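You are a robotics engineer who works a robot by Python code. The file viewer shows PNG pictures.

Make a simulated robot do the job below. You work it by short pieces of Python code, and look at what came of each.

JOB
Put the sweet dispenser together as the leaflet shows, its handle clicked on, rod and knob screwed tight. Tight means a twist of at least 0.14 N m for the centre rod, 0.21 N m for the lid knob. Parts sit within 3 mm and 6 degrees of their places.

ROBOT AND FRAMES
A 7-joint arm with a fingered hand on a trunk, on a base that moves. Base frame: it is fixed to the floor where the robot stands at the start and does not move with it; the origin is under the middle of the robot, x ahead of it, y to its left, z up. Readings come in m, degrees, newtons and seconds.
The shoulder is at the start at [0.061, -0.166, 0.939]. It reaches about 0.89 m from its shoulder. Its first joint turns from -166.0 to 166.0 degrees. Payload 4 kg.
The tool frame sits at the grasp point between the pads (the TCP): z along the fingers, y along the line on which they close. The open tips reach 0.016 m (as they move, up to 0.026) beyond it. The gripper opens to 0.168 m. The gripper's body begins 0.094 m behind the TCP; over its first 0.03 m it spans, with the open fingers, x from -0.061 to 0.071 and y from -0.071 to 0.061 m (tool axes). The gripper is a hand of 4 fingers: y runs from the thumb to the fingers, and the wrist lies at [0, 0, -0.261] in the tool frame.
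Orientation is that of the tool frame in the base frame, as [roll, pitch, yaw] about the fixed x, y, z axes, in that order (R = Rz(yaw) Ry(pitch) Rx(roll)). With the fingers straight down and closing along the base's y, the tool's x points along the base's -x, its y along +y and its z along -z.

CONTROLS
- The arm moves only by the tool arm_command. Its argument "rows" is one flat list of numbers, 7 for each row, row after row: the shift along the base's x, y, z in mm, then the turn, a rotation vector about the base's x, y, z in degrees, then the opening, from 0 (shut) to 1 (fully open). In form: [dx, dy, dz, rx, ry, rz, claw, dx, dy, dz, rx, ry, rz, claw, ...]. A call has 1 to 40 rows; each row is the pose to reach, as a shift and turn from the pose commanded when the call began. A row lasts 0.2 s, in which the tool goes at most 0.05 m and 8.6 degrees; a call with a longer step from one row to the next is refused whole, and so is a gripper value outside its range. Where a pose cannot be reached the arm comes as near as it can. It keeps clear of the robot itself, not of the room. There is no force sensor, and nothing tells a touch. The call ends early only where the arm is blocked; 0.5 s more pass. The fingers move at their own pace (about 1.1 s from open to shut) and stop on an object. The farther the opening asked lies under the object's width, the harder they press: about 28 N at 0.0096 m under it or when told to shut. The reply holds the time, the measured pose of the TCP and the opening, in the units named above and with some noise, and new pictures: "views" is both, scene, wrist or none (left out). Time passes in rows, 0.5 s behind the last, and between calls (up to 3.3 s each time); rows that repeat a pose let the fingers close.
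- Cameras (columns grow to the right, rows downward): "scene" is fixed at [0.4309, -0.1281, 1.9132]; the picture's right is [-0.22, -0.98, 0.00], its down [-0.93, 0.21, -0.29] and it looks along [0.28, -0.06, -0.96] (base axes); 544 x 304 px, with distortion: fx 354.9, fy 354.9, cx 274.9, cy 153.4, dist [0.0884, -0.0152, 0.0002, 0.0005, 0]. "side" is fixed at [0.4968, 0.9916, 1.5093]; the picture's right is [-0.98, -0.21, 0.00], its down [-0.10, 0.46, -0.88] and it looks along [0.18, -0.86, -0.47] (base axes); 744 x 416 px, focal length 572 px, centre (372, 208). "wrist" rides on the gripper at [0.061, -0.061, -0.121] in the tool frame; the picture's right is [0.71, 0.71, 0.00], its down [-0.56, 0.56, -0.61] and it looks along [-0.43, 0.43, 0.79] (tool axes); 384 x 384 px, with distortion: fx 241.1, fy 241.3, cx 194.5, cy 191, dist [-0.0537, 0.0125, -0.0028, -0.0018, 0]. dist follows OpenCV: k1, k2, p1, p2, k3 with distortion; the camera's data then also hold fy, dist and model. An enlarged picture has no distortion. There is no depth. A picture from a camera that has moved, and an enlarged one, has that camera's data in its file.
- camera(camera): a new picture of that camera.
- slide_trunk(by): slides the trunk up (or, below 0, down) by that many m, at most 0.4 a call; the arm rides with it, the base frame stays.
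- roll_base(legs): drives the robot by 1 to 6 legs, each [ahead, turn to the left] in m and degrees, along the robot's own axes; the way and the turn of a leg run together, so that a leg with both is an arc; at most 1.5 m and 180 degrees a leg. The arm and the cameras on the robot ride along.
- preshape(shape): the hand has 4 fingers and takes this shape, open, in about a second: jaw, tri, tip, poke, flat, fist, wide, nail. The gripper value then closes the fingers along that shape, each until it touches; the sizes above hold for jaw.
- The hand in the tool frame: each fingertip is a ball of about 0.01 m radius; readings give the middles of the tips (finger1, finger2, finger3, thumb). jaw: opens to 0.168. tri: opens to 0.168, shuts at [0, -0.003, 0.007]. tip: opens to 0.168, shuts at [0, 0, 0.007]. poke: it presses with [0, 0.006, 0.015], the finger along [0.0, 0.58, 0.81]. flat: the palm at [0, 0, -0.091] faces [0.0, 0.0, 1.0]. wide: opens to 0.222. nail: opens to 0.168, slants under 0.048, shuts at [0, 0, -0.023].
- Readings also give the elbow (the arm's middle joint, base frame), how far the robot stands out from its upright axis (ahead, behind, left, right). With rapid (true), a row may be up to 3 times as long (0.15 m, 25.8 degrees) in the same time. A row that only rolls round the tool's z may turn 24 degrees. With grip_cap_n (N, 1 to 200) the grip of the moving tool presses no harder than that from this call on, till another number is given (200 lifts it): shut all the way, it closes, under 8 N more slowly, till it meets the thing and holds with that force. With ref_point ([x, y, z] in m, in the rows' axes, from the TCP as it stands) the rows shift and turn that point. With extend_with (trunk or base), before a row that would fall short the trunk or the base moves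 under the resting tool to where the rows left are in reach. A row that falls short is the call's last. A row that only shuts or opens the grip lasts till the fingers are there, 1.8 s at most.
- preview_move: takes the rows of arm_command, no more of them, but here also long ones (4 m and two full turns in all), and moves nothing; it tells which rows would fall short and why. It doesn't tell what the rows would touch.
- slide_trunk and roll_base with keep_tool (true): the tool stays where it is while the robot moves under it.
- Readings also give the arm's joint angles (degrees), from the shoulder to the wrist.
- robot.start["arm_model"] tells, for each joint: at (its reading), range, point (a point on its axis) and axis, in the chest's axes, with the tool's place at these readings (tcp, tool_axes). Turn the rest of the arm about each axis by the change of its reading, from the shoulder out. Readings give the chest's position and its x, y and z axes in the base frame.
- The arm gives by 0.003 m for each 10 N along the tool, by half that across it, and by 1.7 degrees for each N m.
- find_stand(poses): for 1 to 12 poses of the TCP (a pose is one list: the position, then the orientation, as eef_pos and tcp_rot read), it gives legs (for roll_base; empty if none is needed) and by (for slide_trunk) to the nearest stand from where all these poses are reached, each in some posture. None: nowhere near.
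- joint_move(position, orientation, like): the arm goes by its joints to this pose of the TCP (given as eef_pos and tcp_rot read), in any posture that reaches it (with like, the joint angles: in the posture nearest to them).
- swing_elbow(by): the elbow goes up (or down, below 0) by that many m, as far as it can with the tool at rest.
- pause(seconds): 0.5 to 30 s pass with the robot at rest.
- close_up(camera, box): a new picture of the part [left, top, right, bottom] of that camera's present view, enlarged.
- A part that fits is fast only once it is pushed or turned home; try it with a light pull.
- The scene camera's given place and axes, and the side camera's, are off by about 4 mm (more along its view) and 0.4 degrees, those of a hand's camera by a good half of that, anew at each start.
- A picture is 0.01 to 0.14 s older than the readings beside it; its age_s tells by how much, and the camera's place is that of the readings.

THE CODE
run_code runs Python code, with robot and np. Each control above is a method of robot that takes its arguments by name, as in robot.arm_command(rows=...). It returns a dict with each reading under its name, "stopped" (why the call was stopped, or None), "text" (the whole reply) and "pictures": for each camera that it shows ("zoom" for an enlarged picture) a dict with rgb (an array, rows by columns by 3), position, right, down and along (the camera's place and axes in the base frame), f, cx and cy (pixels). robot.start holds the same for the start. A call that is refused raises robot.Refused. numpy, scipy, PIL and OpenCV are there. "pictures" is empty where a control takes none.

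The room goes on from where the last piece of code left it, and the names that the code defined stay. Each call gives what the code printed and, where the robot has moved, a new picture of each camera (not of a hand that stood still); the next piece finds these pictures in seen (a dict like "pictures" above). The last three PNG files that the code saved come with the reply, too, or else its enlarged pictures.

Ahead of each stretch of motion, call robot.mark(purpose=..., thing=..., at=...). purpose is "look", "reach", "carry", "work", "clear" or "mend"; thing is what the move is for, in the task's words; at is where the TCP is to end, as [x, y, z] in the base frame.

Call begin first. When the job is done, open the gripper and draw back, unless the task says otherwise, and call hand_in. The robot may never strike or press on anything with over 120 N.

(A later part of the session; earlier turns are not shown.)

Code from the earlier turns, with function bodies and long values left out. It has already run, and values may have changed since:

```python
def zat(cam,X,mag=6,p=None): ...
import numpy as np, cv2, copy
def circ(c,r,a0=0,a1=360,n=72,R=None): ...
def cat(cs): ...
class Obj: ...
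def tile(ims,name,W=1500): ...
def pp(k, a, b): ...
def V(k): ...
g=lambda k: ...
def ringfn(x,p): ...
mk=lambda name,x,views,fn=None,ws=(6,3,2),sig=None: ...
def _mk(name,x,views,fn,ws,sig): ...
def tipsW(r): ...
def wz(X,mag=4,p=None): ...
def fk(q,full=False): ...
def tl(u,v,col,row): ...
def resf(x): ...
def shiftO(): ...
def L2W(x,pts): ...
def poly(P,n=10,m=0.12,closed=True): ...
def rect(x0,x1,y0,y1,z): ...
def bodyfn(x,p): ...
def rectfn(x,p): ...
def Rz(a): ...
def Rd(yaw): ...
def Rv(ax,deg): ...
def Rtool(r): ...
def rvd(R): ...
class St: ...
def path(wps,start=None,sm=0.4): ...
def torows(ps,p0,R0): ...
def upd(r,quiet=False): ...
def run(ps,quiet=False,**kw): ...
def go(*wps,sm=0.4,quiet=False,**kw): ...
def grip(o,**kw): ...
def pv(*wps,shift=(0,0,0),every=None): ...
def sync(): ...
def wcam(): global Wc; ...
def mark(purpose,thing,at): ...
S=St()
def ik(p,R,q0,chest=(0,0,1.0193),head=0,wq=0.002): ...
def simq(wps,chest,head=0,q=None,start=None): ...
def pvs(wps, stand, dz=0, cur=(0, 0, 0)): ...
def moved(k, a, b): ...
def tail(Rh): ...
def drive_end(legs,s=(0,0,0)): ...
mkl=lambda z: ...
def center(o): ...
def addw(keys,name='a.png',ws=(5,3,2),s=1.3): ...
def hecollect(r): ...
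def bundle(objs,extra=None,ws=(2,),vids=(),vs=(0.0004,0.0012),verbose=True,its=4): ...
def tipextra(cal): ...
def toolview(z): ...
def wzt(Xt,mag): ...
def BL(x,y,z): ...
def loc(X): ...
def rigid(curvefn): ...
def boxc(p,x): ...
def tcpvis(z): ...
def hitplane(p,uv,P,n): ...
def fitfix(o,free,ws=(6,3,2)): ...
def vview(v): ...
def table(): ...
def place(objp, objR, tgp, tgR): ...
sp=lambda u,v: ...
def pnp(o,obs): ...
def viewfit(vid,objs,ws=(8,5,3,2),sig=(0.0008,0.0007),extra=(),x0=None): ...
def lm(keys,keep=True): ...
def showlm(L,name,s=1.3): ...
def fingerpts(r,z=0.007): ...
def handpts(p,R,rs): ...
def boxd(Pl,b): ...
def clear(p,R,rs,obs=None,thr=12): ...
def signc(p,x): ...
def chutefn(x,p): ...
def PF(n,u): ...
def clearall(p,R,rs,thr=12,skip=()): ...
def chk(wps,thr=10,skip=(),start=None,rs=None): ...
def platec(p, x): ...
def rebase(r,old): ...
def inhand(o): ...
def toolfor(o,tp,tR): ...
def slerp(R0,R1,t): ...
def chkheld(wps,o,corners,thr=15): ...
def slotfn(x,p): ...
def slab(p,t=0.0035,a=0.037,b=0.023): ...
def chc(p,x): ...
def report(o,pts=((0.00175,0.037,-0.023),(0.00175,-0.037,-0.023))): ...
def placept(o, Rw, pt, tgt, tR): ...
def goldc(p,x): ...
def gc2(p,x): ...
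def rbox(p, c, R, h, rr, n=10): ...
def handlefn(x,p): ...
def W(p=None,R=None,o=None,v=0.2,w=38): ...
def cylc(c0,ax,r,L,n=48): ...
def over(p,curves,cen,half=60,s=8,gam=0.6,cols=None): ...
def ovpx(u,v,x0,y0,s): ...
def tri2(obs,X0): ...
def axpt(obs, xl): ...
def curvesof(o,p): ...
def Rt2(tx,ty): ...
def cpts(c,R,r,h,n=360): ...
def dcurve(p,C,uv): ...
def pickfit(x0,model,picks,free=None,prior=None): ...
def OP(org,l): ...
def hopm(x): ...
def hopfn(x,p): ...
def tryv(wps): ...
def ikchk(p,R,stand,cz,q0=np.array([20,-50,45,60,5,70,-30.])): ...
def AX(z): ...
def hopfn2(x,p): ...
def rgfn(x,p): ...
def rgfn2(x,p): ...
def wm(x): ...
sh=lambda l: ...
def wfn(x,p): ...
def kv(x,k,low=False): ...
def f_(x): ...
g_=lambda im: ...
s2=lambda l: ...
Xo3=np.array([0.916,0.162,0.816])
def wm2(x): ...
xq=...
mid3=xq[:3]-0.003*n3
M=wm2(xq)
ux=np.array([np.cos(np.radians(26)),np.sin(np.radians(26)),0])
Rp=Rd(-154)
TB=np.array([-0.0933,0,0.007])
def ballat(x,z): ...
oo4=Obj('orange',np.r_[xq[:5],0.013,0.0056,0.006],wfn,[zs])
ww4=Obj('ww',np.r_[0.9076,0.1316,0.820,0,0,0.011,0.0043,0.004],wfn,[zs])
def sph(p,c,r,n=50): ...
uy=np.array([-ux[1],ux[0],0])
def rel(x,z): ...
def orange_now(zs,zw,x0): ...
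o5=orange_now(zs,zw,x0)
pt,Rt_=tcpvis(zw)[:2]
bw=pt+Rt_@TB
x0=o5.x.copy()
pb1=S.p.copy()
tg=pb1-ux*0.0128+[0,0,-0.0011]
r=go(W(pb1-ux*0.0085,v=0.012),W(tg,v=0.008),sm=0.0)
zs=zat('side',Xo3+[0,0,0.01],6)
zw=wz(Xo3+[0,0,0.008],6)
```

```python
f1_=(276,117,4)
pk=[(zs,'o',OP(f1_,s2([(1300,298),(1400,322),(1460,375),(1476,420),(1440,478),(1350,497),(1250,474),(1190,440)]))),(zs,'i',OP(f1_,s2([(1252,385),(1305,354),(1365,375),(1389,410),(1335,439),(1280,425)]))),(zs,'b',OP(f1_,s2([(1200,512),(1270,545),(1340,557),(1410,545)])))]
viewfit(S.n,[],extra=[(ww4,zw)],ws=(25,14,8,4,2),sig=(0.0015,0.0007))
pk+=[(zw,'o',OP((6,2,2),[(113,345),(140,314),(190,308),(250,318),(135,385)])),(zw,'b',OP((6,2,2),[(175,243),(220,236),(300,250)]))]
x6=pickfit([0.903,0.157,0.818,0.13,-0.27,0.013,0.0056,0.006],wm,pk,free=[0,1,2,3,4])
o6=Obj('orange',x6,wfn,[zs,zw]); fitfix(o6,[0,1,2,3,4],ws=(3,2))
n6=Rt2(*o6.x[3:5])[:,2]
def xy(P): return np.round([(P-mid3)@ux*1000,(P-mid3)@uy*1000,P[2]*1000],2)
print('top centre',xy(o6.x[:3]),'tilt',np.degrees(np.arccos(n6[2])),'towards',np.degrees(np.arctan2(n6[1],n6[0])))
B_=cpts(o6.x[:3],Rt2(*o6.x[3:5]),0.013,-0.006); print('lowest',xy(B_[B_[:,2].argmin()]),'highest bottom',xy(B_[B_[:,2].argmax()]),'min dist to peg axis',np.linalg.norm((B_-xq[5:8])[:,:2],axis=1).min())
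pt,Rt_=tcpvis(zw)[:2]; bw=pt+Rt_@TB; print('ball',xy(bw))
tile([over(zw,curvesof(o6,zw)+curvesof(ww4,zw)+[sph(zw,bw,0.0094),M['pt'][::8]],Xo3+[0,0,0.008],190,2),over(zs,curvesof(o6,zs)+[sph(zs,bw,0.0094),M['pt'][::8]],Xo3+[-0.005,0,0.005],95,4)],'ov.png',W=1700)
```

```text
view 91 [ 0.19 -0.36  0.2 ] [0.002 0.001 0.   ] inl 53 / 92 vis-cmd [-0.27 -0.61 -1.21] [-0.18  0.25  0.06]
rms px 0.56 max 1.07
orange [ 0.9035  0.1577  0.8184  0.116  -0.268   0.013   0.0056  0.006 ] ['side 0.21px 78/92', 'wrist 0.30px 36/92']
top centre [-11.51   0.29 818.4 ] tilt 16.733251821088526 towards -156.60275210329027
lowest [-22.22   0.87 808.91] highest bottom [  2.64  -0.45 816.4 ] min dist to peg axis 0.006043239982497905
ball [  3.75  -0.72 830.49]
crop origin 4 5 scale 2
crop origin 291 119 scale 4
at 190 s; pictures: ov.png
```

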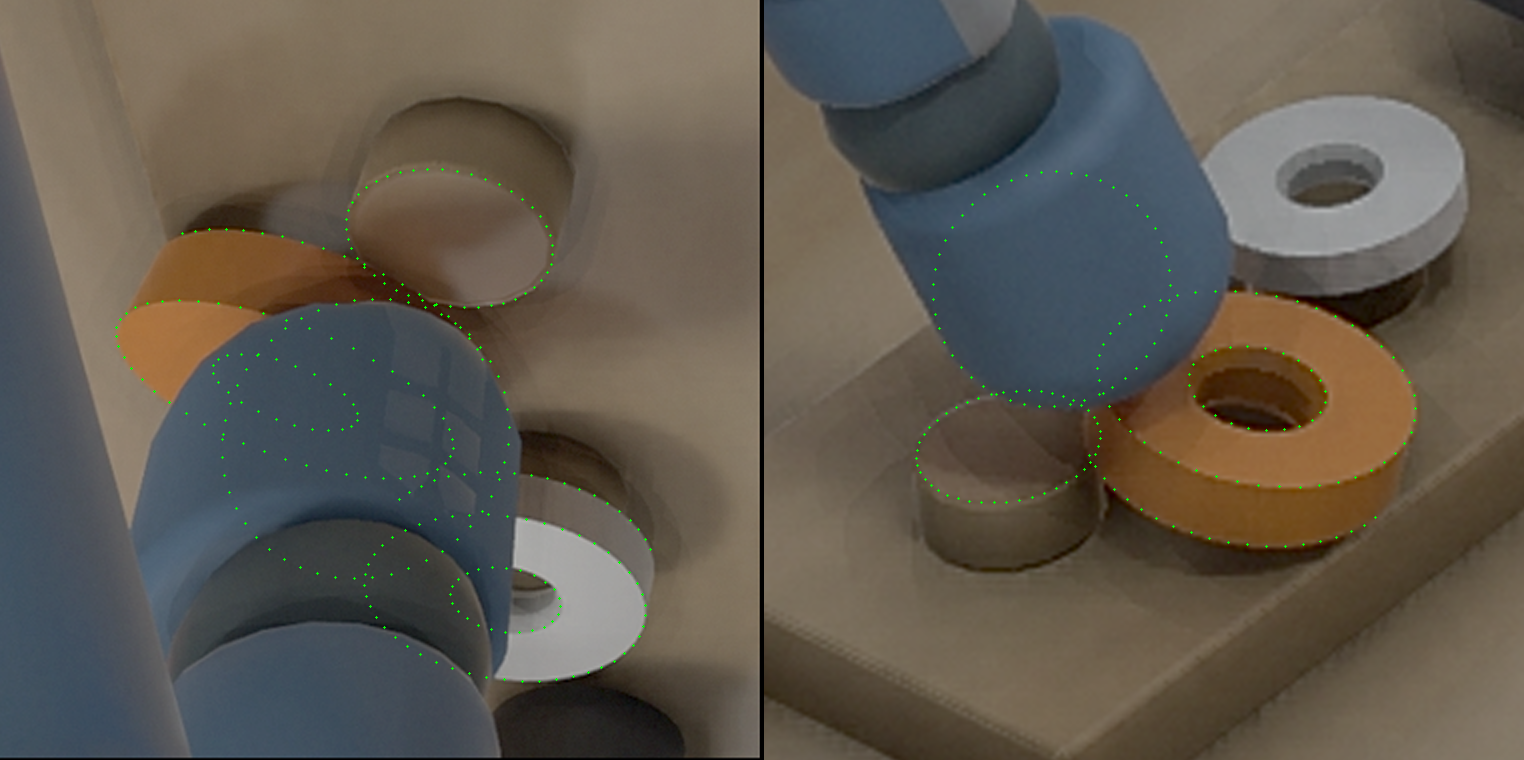

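```python
def ballgo(cur,pts,vs,y=0.3):
    base=S.p.copy()
    return [W(base+ux*(x-cur[0])/1000+uy*(y-cur[1])/1000+np.array([0,0,(z-cur[2])/1000]),v=v) for (x,z),v in zip(pts,vs)]
def look(o,tiltfree=True,ws=(10,6,3,2)):
    global zs,zw,bw
    zs=zat('side',Xo3+[0,0,0.01],6); zw=wz(Xo3+[-0.003,0,0.006],6)
    viewfit(S.n,[],extra=[(ww4,zw),(opeg,zw)],ws=(25,14,8,4,2),sig=(0.0015,0.0007))
    pt,Rt_=tcpvis(zw)[:2]; bw=pt+Rt_@TB; print('ball',xy(bw))
    tile([over(zw,curvesof(o,zw)+curvesof(ww4,zw)+[sph(zw,bw,0.0094)]+curvesof(opeg,zw),Xo3+[0,0,0.008],190,2),over(zs,curvesof(o,zs)+[sph(zs,bw,0.0094),M['pt'][::8]],Xo3+[-0.003,0,0.005],95,4)],'ov.png',W=1700)
def pegfn(x,p):
    az=np.degrees(np.arctan2(*(np.array(p['position'])-x[:3])[[1,0]]))
    return [circ(x[:3],x[3],az-80,az+80,24),circ(x[:3]-[0,0,x[4]],x[3],az-70,az+70,24)]
opeg=Obj('peg',xq[5:10].copy(),pegfn,[zs]); fitfix(opeg,[0,1,3,4],ws=(3,2))
wps=ballgo(xy(bw),[(4.0,834.5),(-7,834.0),(-12.0,831.0)],[0.015,0.03,0.02])
mark('mend','orange washer',wps[-1]['p'])
r=go(*wps,sm=0.0); hecollect(r)
look(o6)
```

```text
peg [0.9214 0.1677 0.816  0.007  0.0064] ['side 0.13px 41/48']
t 191.5 stop None tcp [0.9848 0.1996 0.837 ] err mm [-2.4  0.5 -1.7] deg [-0.18  0.14  0.1 ] open 0.1671
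  q [19.1, -52.4, 58.0, 62.1, 0.2, 60.1, 83.6] chest [0.3115, 0.1314, 1.1031] tips [[93.6, 0.4, 6.7], [-0.5, 92.5, 6.9], [-93.9, -0.4, 6.1], [0.1, -93.7, 7.0]]
view 92 [ 0.75 -0.99  0.25] [ 0.003  0.003 -0.001] inl 91 / 140 vis-cmd [ 0.39  0.62 -1.92] [-0.21  0.21  0.14]
ball [-10.86   0.98 830.25]
crop origin 16 16 scale 2
crop origin 285 118 scale 4
at 191 s; pictures: scene, wrist, side, ov.png
```

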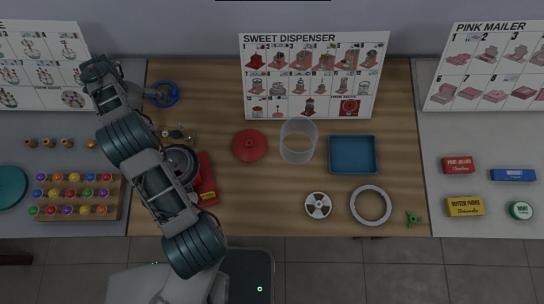

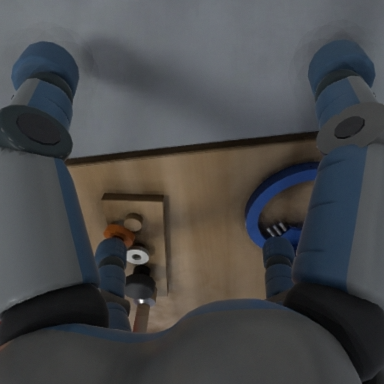

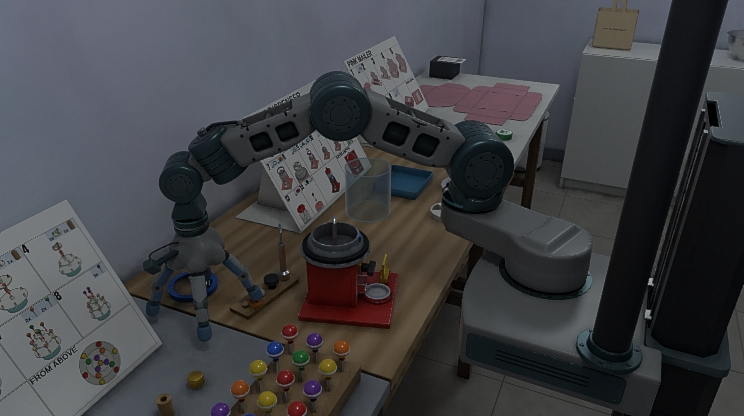

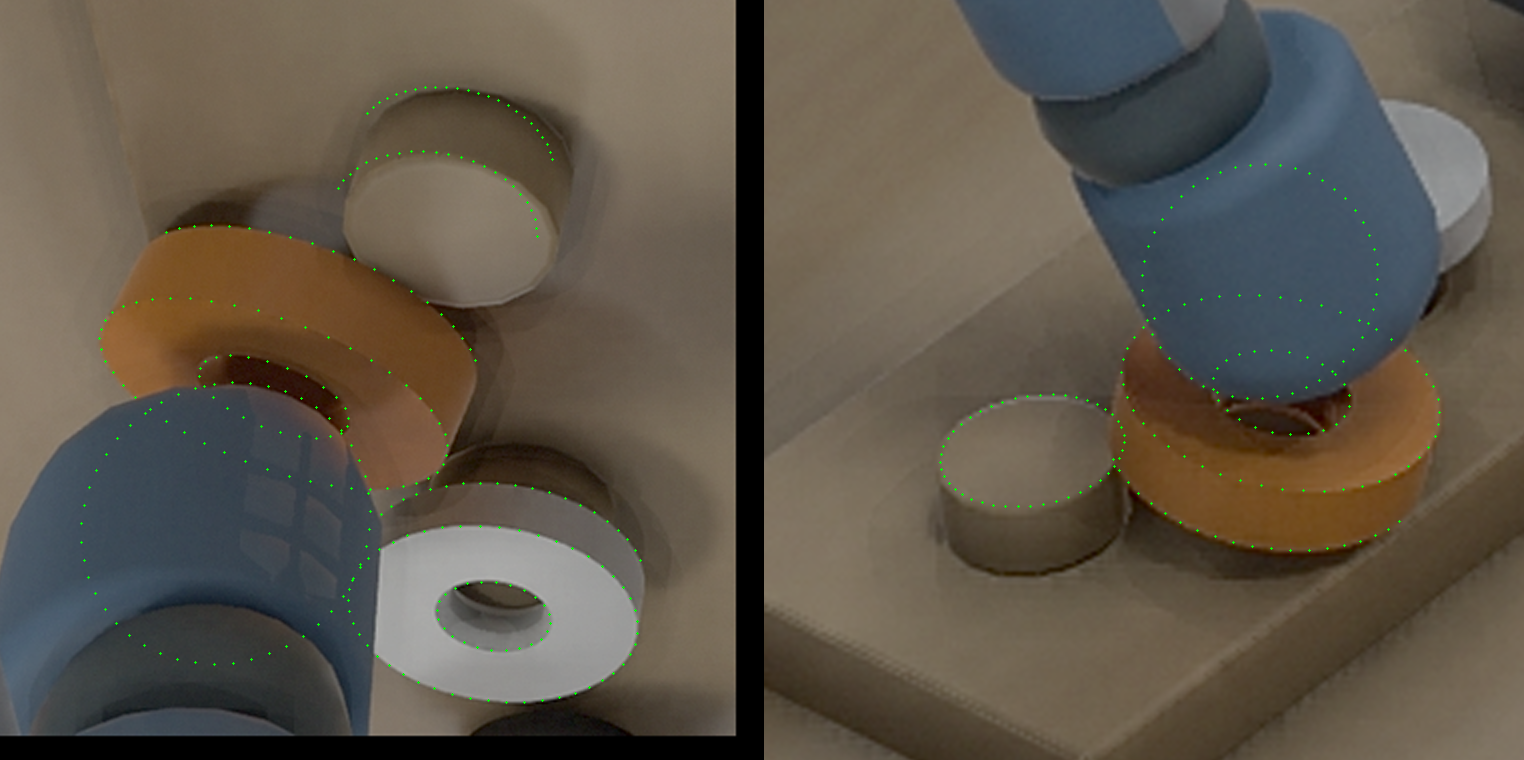

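```python
opeg.x=np.r_[xq[5:8],0.0074,0.0074]
wps=ballgo(xy(bw),[(-11.9,827.7),(-3.0,830.1)],[0.008,0.009])
mark('mend','orange washer',wps[-1]['p'])
r=go(*wps,sm=0.0); hecollect(r)
look(oo4)
```

```text
t 193.6 stop None tcp [0.993  0.2021 0.8375] err mm [-1.5  0.2 -1.1] deg [-0.18  0.14  0.1 ] open 0.1671
  q [17.5, -50.3, 59.1, 60.1, 0.2, 61.0, 83.2] chest [0.3115, 0.1314, 1.1031] tips [[93.6, 0.4, 6.7], [-0.5, 92.5, 6.9], [-93.9, -0.4, 6.1], [0.1, -93.7, 7.0]]
view 93 [-0.25 -1.   -0.85] [ 0.002 -0.     0.   ] inl 91 / 140 vis-cmd [ 0.66  0.14 -1.37] [-0.23  0.23  0.12]
ball [ -2.97  -0.23 830.68]
crop origin 25 14 scale 2
crop origin 285 118 scale 4
at 194 s; pictures: scene, wrist, side, ov.png
```

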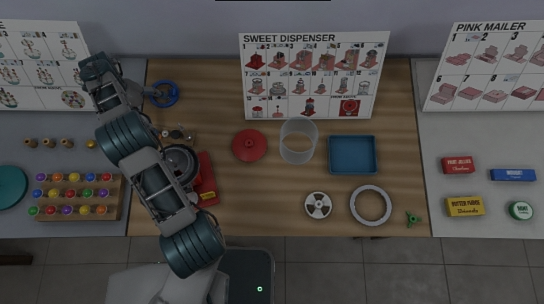

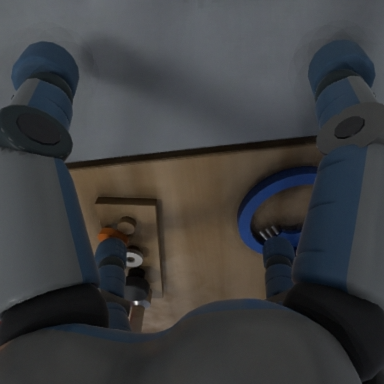

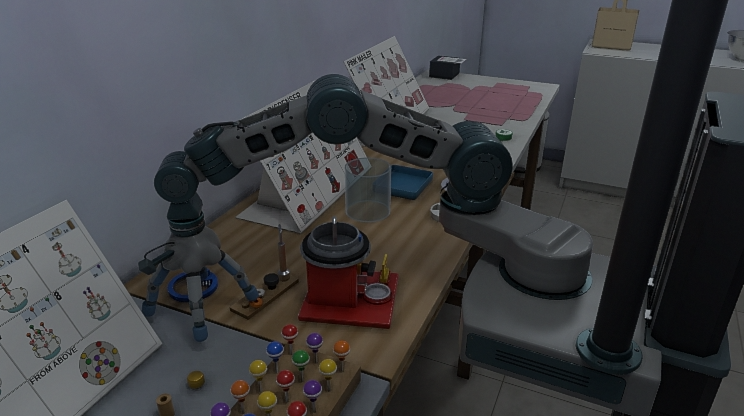

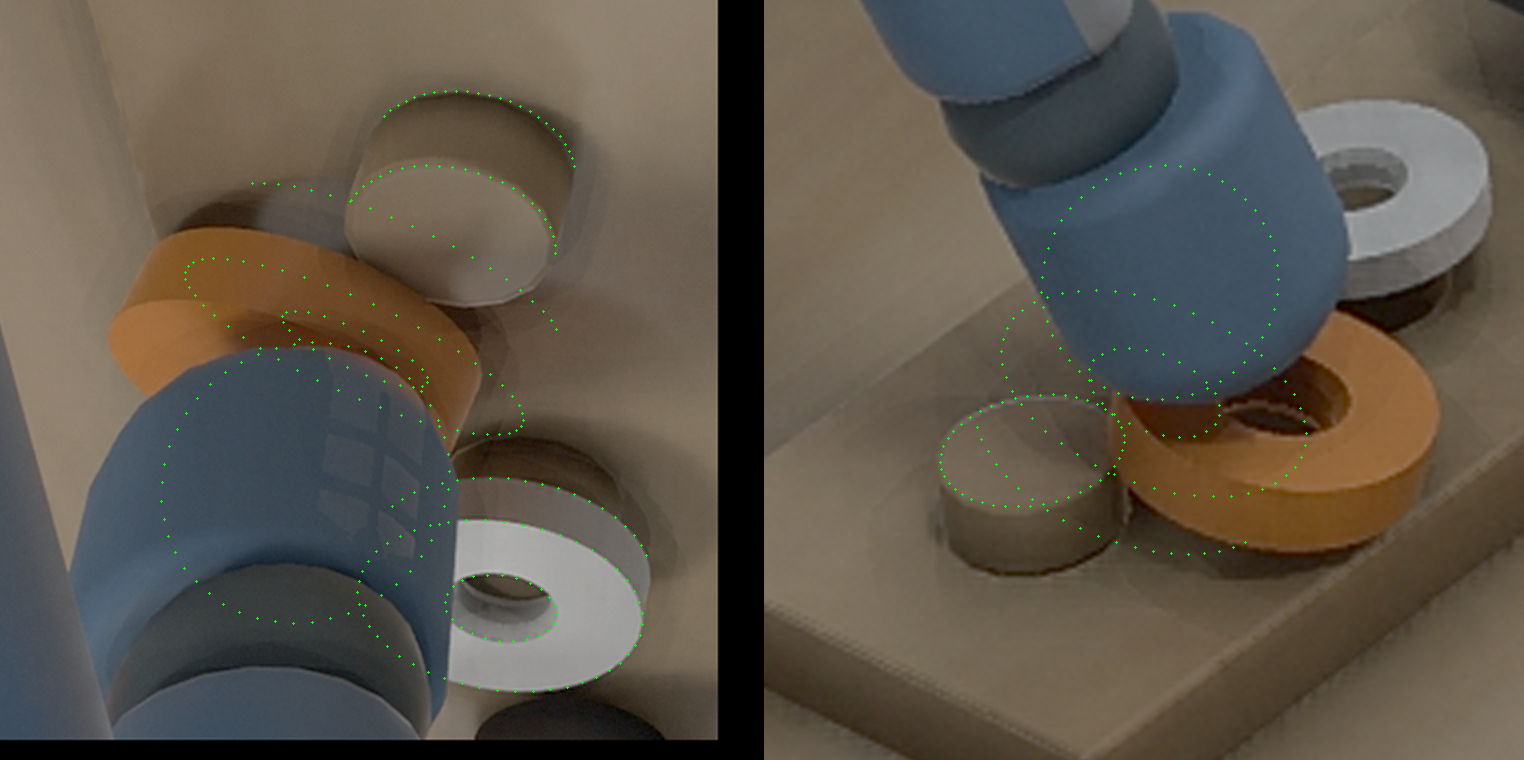

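```python
R5=Rv(-uy,5)@Rp
def ballW(cur,x,z,y,R,v,base=None,Rb=None):
    base=S.p if base is None else base; Rb=S.R if Rb is None else Rb
    b0=base+Rb@TB
    b=b0+ux*(x-cur[0])/1000+uy*(y-cur[1])/1000+np.array([0,0,(z-cur[2])/1000])
    return W(b-R@TB,R,v=v)
c_=xy(bw)
wps=[ballW(c_,-4,834.5,0,S.R,0.02),ballW(c_,-30,831,0.6,R5,0.05),ballW(c_,-35.5,826,0.8,R5,0.03),ballW(c_,-35.5,820.6,0.8,R5,0.02)]
print(pv(*wps)); chk(wps,thr=15,rs=[0.0933]*4)
for t_ in [(0.0933,0),(0,0.0933),(0,-0.0933)]: print(wps[-1]['p']+R5@np.r_[t_,0.007])
mark('mend','orange washer',wps[-1]['p'])
r=go(*wps,sm=0.2); hecollect(r)
look(o6)
```

```text
every row is in reach
clearance {'f2-blue': (-1.1, 9), 'f3-ww': (10.1, 5), 'f3-table': (12.8, 9)} rows 9
[1.048  0.2292 0.8377]
[1.0054 0.1046 0.8296]
[0.9236 0.2723 0.8296]
t 195.5 stop None tcp [0.9608 0.1895 0.8353] err mm [-3.2  1.3 -1.3] deg [-0.09 -0.04 -0.11] open 0.1671
  q [30.6, -65.1, 53.2, 72.3, -0.6, 49.5, 85.6] chest [0.3105, 0.1323, 1.1041] tips [[93.6, 0.4, 6.7], [-0.5, 92.5, 6.9], [-93.9, -0.4, 6.1], [0.1, -93.7, 7.0]]
view 94 [ 1.8  -1.18  0.5 ] [ 0.005  0.005 -0.002] inl 84 / 140 vis-cmd [-0.17 -0.7  -1.83] [-0.05 -0.08 -0.06]
ball [-36.57   0.7  819.57]
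crop origin 10 17 scale 2
crop origin 285 118 scale 4
at 196 s; pictures: scene, wrist, side, ov.png
```

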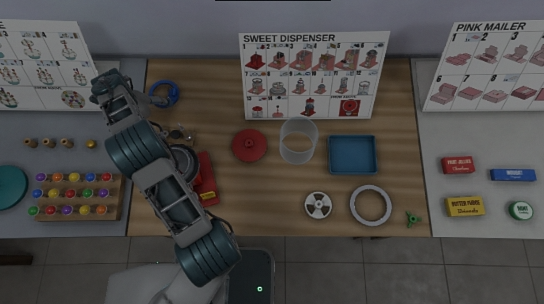

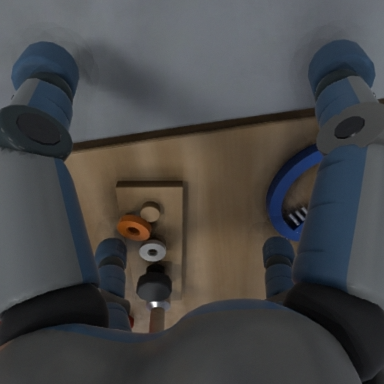

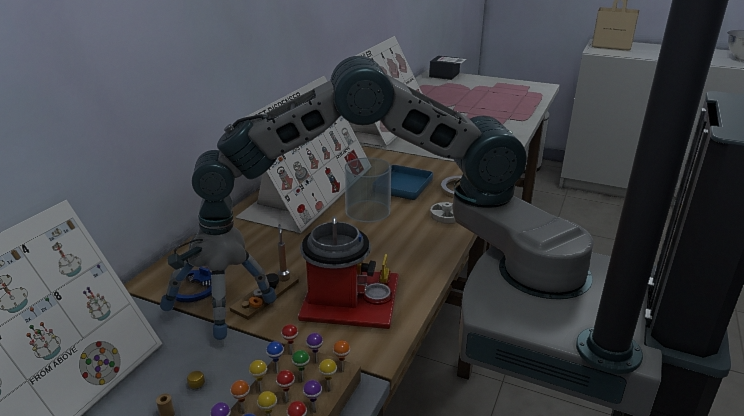

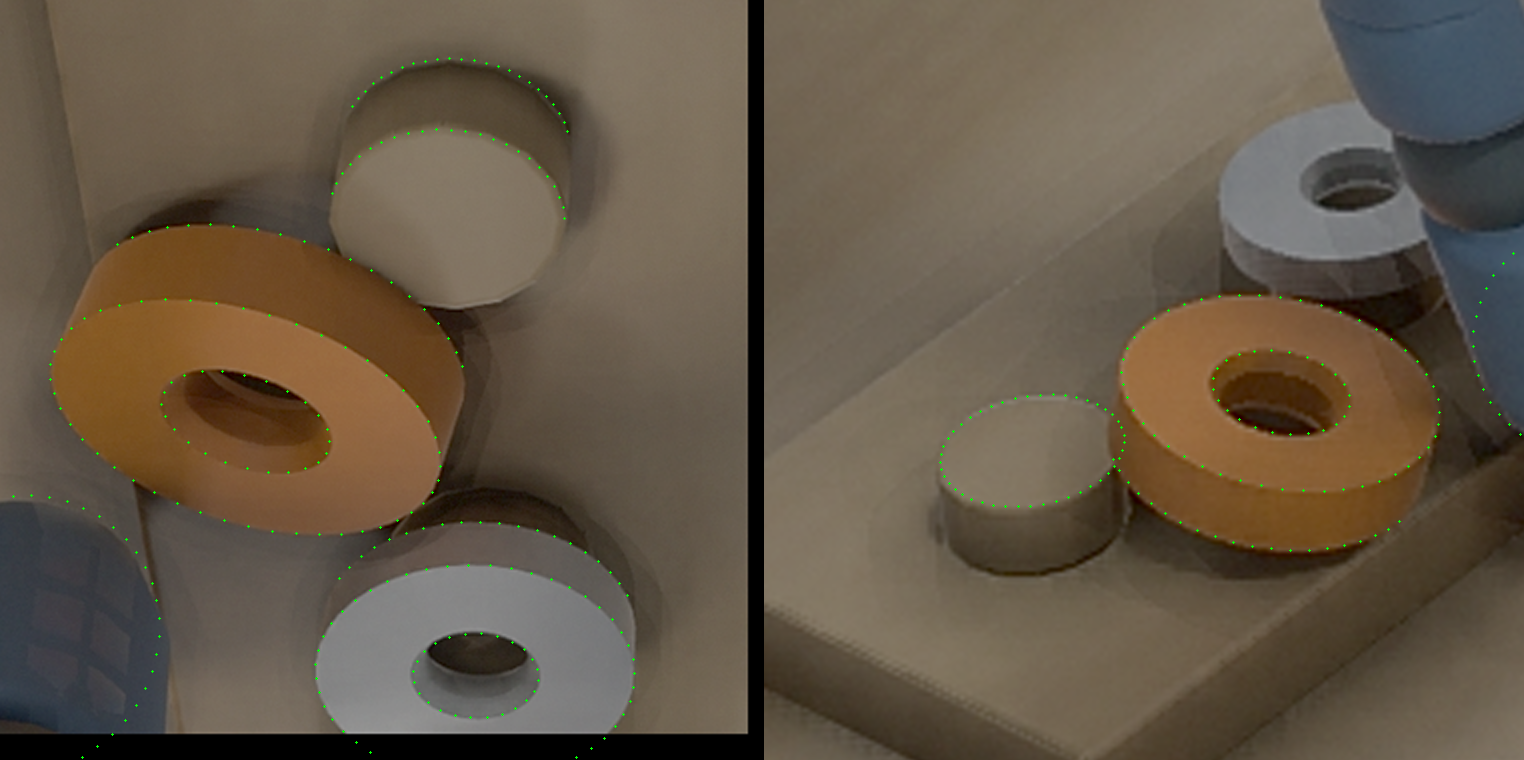

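```python
c_=xy(bw)
wps=[ballW(c_,-32.5,819.5,0.6,R5,0.015),ballW(c_,-23,819.5,0.4,R5,0.009)]
mark('mend','orange washer',wps[-1]['p'])
r=go(*wps,sm=0.0); hecollect(r)
look(oo4)
```

```text
t 197.4 stop None tcp [0.9742 0.1945 0.8353] err mm [-2.1  0.7 -1.2] deg [-0.09 -0.04 -0.11] open 0.1671
  q [28.0, -62.3, 54.8, 69.3, -0.6, 51.0, 85.4] chest [0.3105, 0.1322, 1.1041] tips [[93.6, 0.4, 6.7], [-0.5, 92.5, 6.9], [-93.9, -0.4, 6.1], [0.1, -93.7, 7.0]]
view 95 [ 0.49 -1.81  0.53] [ 0.006  0.003 -0.001] inl 93 / 140 vis-cmd [ 0.07  0.59 -1.39] [-0.05  0.01  0.02]
ball [-22.23   1.34 820.07]
crop origin 19 21 scale 2
crop origin 285 118 scale 4
at 197 s; pictures: scene, wrist, side, ov.png
```

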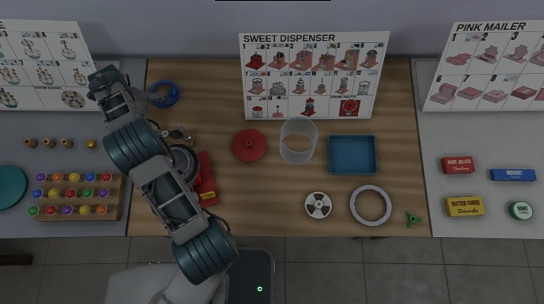

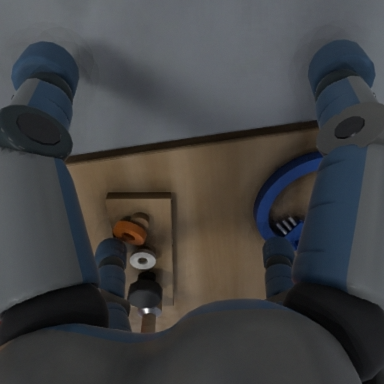

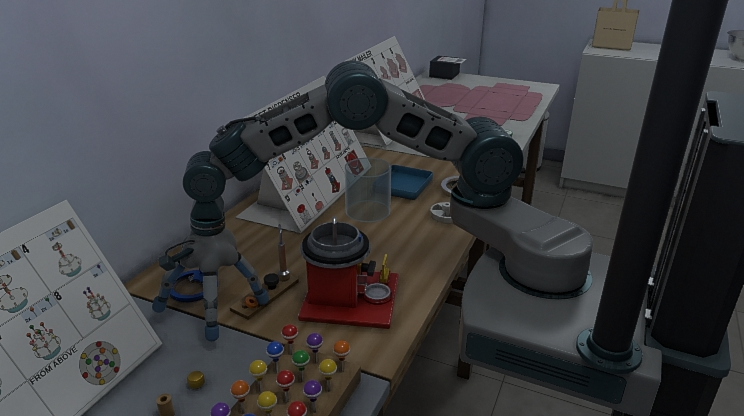

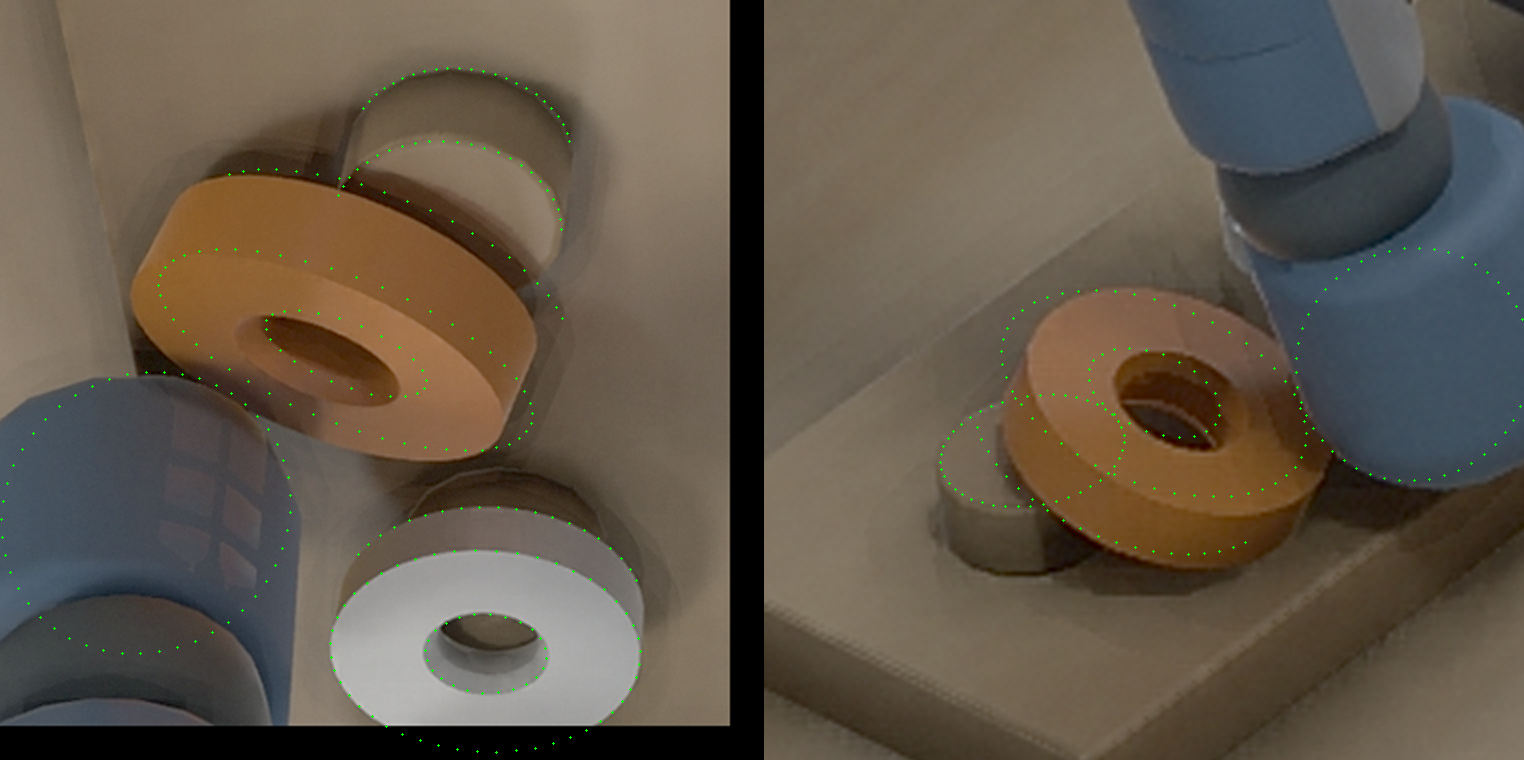

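```python
def fitor(x0,ws=(12,8,5,3,2)):
    o_=Obj('orange',x0.copy(),wfn,[zs,zw]); fitfix(o_,[0,1,2,3,4],ws=ws)
    n_=Rt2(*o_.x[3:5])[:,2]
    T_=cpts(o_.x[:3],Rt2(*o_.x[3:5]),0.013,0)
    print('top centre',xy(o_.x[:3]),'tilt',np.degrees(np.arccos(n_[2])).round(1),'towards',np.degrees(np.arctan2(n_@uy,n_@ux)).round(1),'low top edge',xy(T_[T_[:,2].argmin()]),'peg',xy(xq[5:8]))
    tile([over(zw,curvesof(o_,zw)+[sph(zw,bw,0.0094)],Xo3+[0,0,0.008],190,2),over(zs,curvesof(o_,zs)+[sph(zs,bw,0.0094),M['pt'][::8]],Xo3+[-0.003,0,0.005],95,4)],'ov.png',W=1700)
    return o_
x0=oo4.x.copy(); x0[:3]+=-ux*0.0015+uy*0.0015
o7=fitor(x0)
```

```text
orange [ 0.9104  0.1617  0.8197  0.1666 -0.3914  0.013   0.0056  0.006 ] ['side 0.77px 39/92', 'wrist 0.15px 82/92']
top centre [ -3.52   0.9  819.7 ] tilt 24.4 towards 177.1 low top edge [-15.34   1.52 814.33] peg [  8.7    0.03 816.01]
crop origin 19 21 scale 2
crop origin 285 118 scale 4
at 197 s; pictures: ov.png
```

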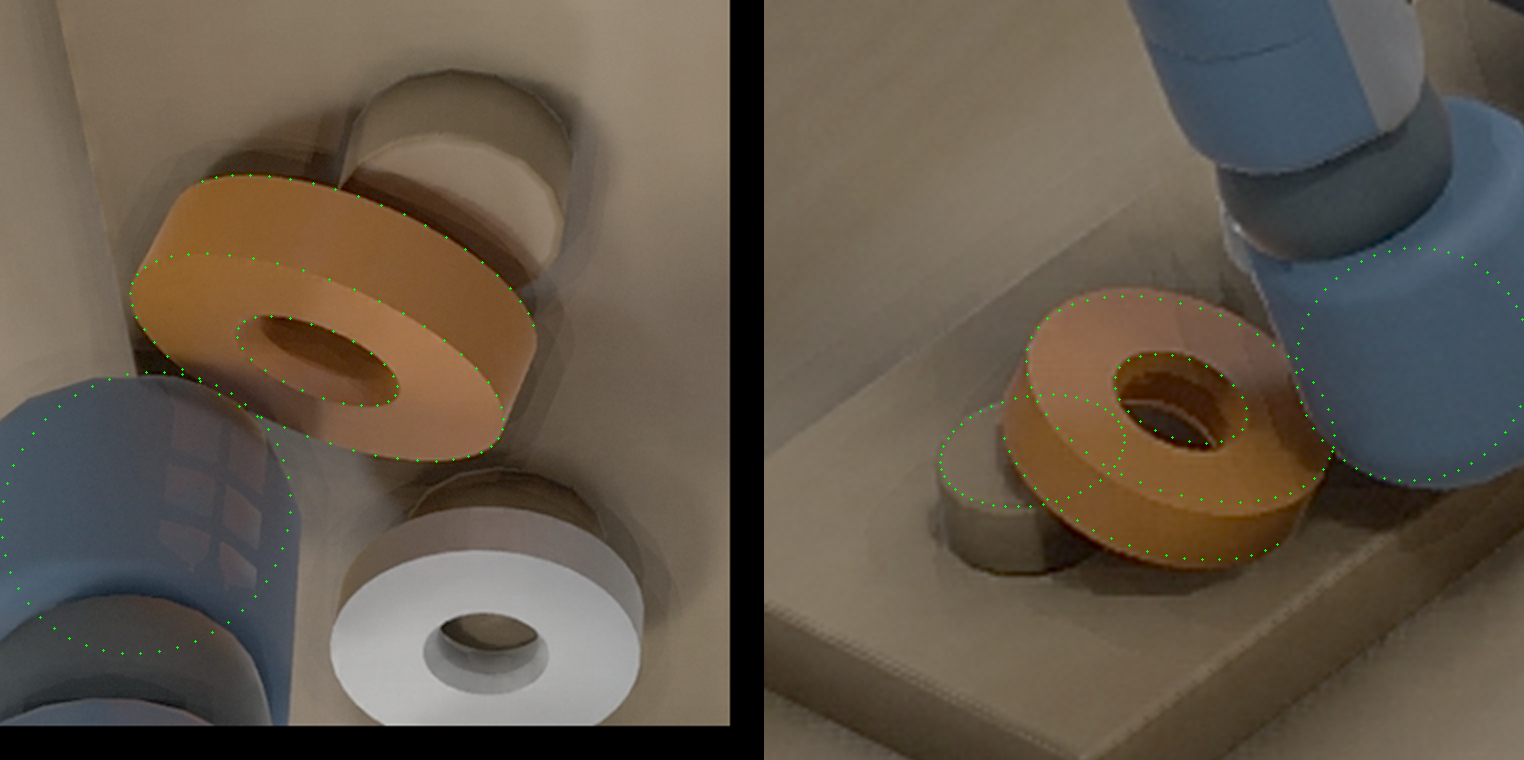

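```python
c_=xy(bw)
wps=[ballW(c_,-15.3,819.5,1.2,R5,0.007)]
mark('mend','orange washer',wps[-1]['p'])
r=go(*wps,sm=0.0); hecollect(r)
look(oo4)
```

```text
t 198.9 stop None tcp [0.9814 0.1969 0.8357] err mm [-1.2  0.2 -0.2] deg [-0.09 -0.04 -0.11] open 0.1671
  q [26.7, -60.7, 55.7, 67.7, -0.7, 51.6, 85.3] chest [0.3105, 0.1322, 1.1041] tips [[93.6, 0.4, 6.7], [-0.5, 92.5, 6.9], [-93.9, -0.4, 6.1], [0.1, -93.7, 7.0]]
view 96 [ 0.28 -1.67  1.13] [0.007 0.002 0.001] inl 77 / 140 vis-cmd [ 0.15 -0.13 -1.61] [-0.08  0.02 -0.04]
ball [-15.55   0.6  819.31]
crop origin 19 21 scale 2
crop origin 285 118 scale 4
at 199 s; pictures: scene, wrist, side, ov.png
```

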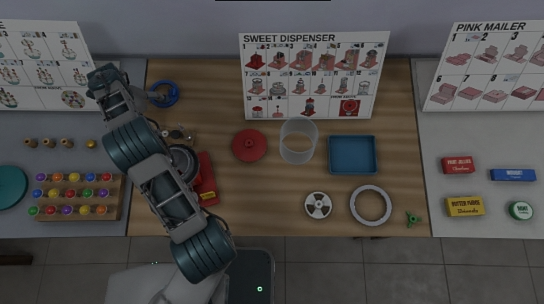

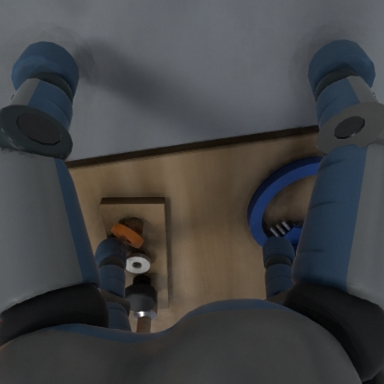

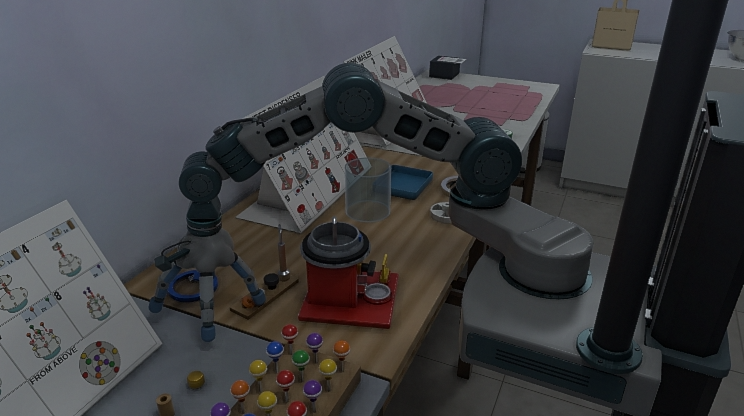

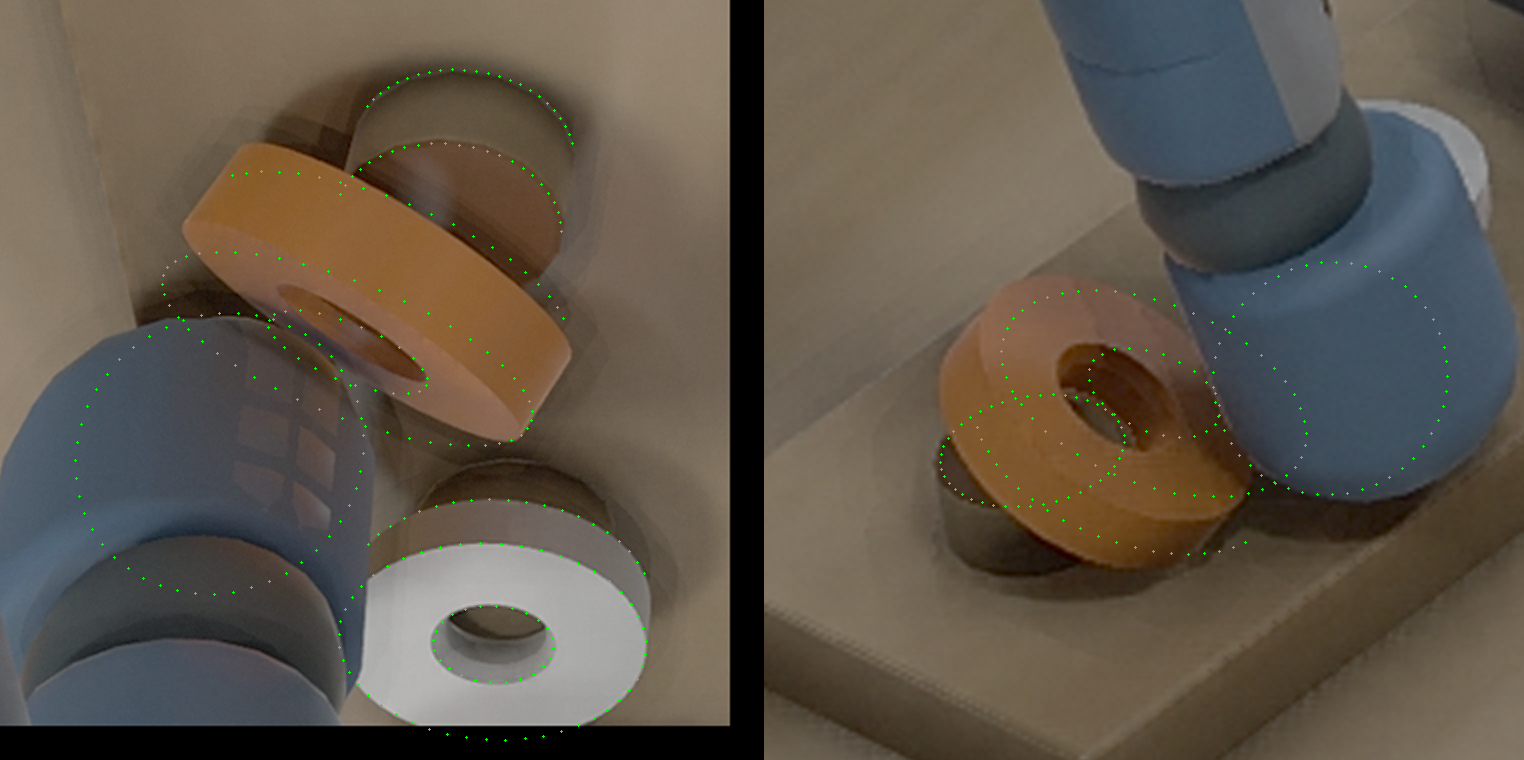

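```python
g1=(285,118,4); g2=(19,21,2)
pk=[(zs,'o',OP(g1,s2([(985,320),(1010,285),(1055,272),(1130,300),(1200,520),(1120,500),(1040,440),(990,370)]))),(zs,'i',OP(g1,s2([(1058,372),(1085,342),(1140,365),(1178,420),(1150,450),(1090,425)]))),(zs,'b',OP(g1,s2([(940,380),(975,470),(1060,545),(1140,568)]))),
(zw,'o',OP(g2,[(183,228),(300,250),(420,330),(515,441),(440,420)])),(zw,'b',OP(g2,[(250,143),(350,178),(470,260)]))]
x8=pickfit(np.r_[mid3[:2]+ux[:2]*0.001,0.8215,0.3,-0.65,0.013,0.0056,0.006],wm,pk,free=[0,1,2,3,4])
o8=fitor(x8,ws=(4,3,2))
R8=Rt2(*o8.x[3:5]); n8=R8[:,2]; bc_=o8.x[:3]-0.006*n8; print('bottom centre',xy(bc_),'com',xy(o8.x[:3]-0.003*n8))
tl=np.arccos(n8[2]); u_=(0.816-bc_[2])/np.sin(tl); print('support u',u_*1000,'x',xy(bc_)[0]+u_*1000*np.cos(tl))
```

```text
rms px 1.33 max 4.06
orange [ 0.9146  0.1645  0.8213  0.1819 -0.6444  0.013   0.0056  0.006 ] ['side 0.24px 70/92', 'wrist 0.13px 84/92']
top centre [  1.45   1.57 821.3 ] tilt 38.4 towards 169.8 low top edge [ -8.59   3.33 813.24] peg [  8.7    0.03 816.01]
crop origin 19 21 scale 2
crop origin 285 118 scale 4
bottom centre [  5.12   0.91 816.6 ] com [  3.28   1.24 818.95]
support u -0.9671028078238658 x 4.361737115528212
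at 199 s; pictures: ov.png
```

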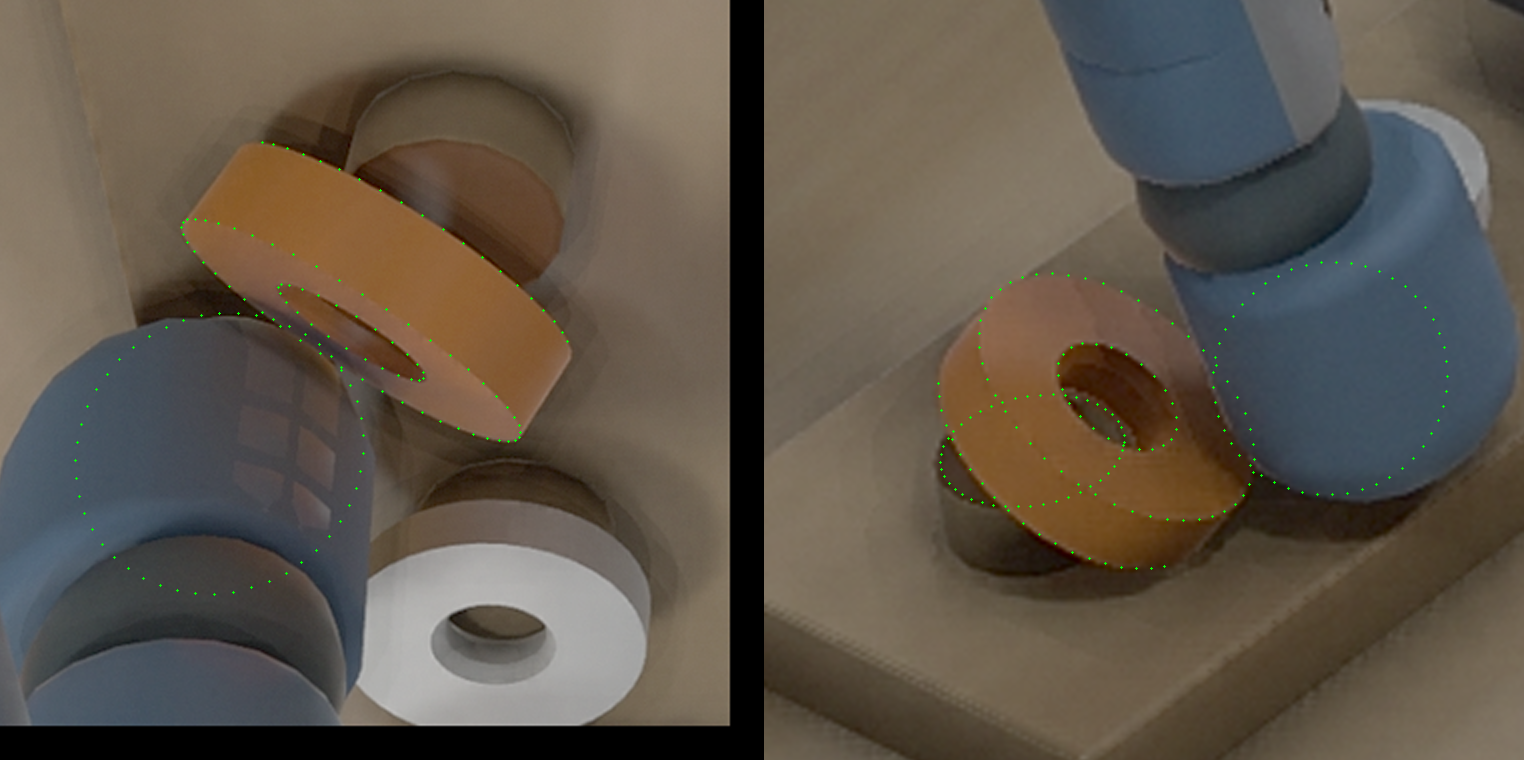

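```python
c_=xy(bw)
wps=[ballW(c_,-14.0,819.5,1.8,R5,0.007),ballW(c_,-1.5,831,1.4,R5,0.018),ballW(c_,4,833,1.0,R5,0.012),ballW(c_,14,832.5,0.3,R5,0.012)]
mark('mend','orange washer',wps[-1]['p'])
r=go(*wps,sm=0.0); hecollect(r)
look(o5)
```

```text
t 201.9 stop None tcp [1.0063 0.2095 0.8479] err mm [-3.   0.1 -1.2] deg [-0.  -0.  -0.1] open 0.1671
  q [20.5, -53.7, 57.9, 60.5, -0.9, 56.6, 84.7] chest [0.3106, 0.1323, 1.1041] tips [[93.6, 0.4, 6.7], [-0.5, 92.5, 6.9], [-93.9, -0.4, 6.1], [0.1, -93.7, 7.0]]
view 97 [ 1.11 -1.26  0.08] [ 0.004  0.003 -0.   ] inl 45 / 140 vis-cmd [-0.06 -0.24 -1.31] [-0.04 -0.04 -0.08]
ball [ 13.78   0.35 832.7 ]
crop origin 13 15 scale 2
crop origin 285 118 scale 4
at 202 s; pictures: scene, wrist, side, ov.png
```

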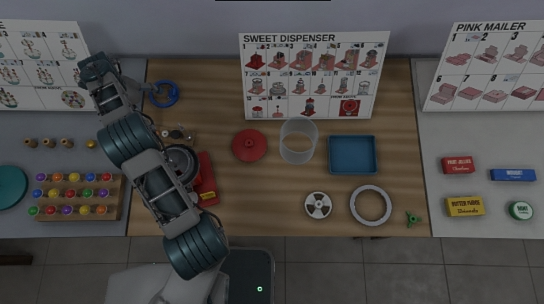

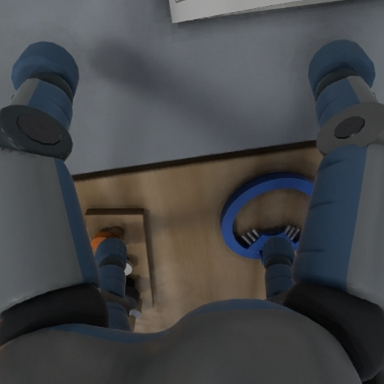

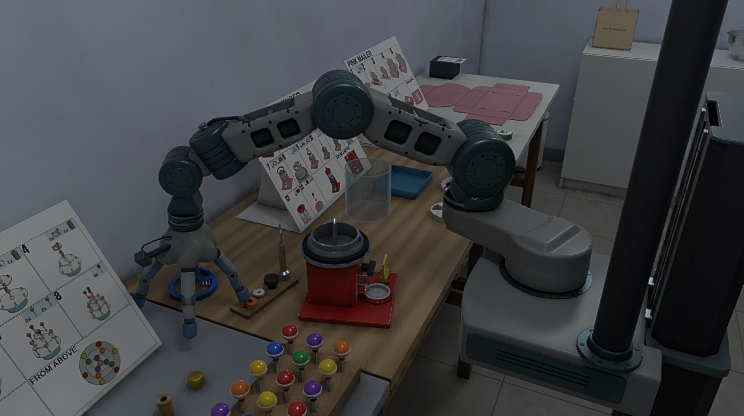

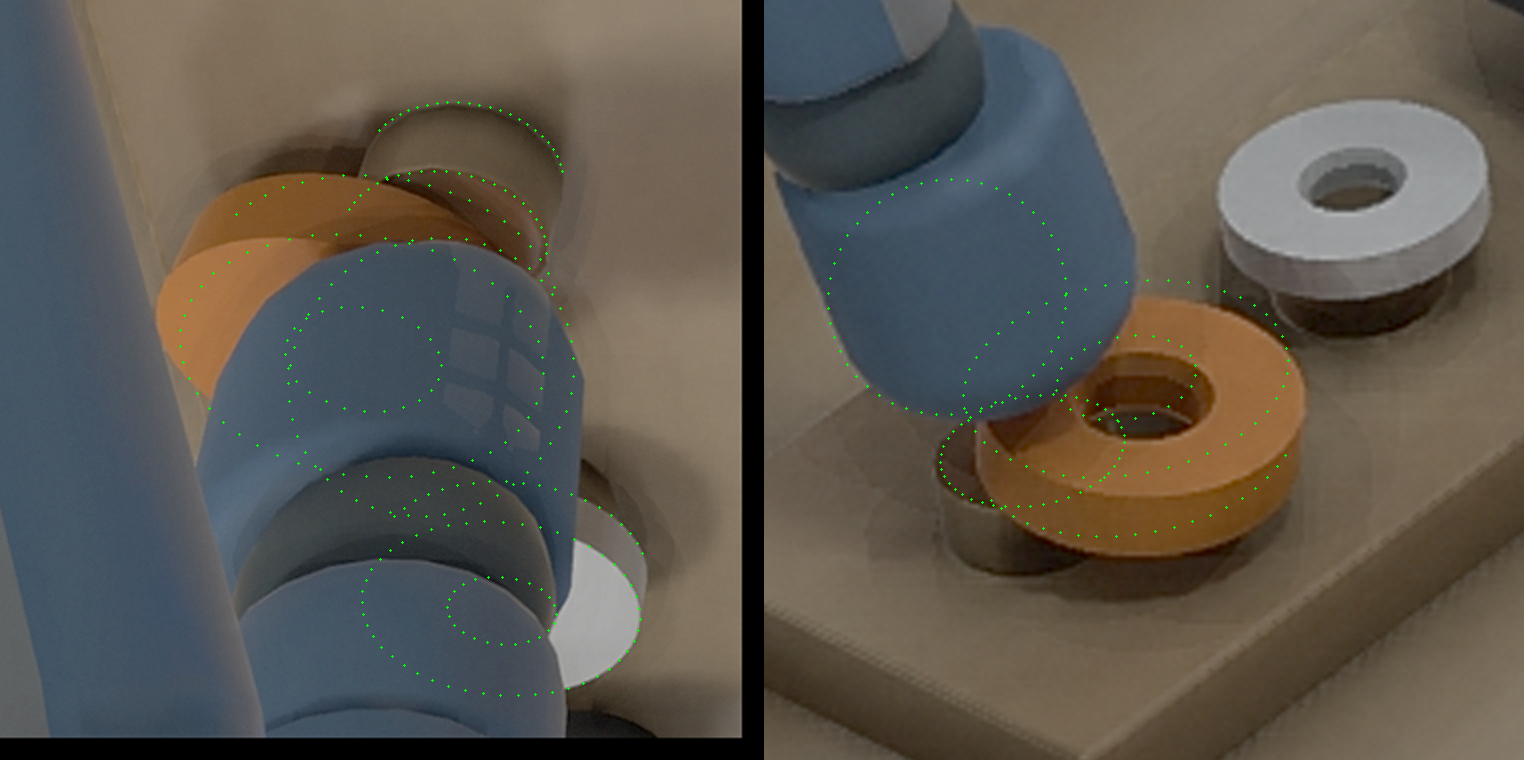

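```python
c_=xy(bw)
wps=[ballW(c_,14.5,837.5,0.5,R5,0.012),ballW(c_,2,837.5,1.5,R5,0.03),ballW(c_,-7,832.5,2.0,R5,0.025)]
mark('mend','orange washer',wps[-1]['p'])
r=go(*wps,sm=0.1); hecollect(r)
look(o7)
```

```text
t 204.2 stop None tcp [0.9879 0.2025 0.8469] err mm [-2.   0.7 -2. ] deg [-0.09 -0.04 -0.11] open 0.1671
  q [24.5, -58.5, 54.8, 66.4, -0.7, 53.8, 85.2] chest [0.3104, 0.1322, 1.1041] tips [[93.6, 0.4, 6.7], [-0.5, 92.5, 6.9], [-93.9, -0.4, 6.1], [0.1, -93.7, 7.0]]
view 98 [-0.06 -0.65  0.36] [0.003 0.    0.   ] inl 95 / 140 vis-cmd [-0.33  0.2  -0.76] [-0.01 -0.17  0.05]
ball [ -7.02   2.31 832.83]
crop origin 22 11 scale 2
crop origin 285 118 scale 4
at 204 s; pictures: scene, wrist, side, ov.png
```

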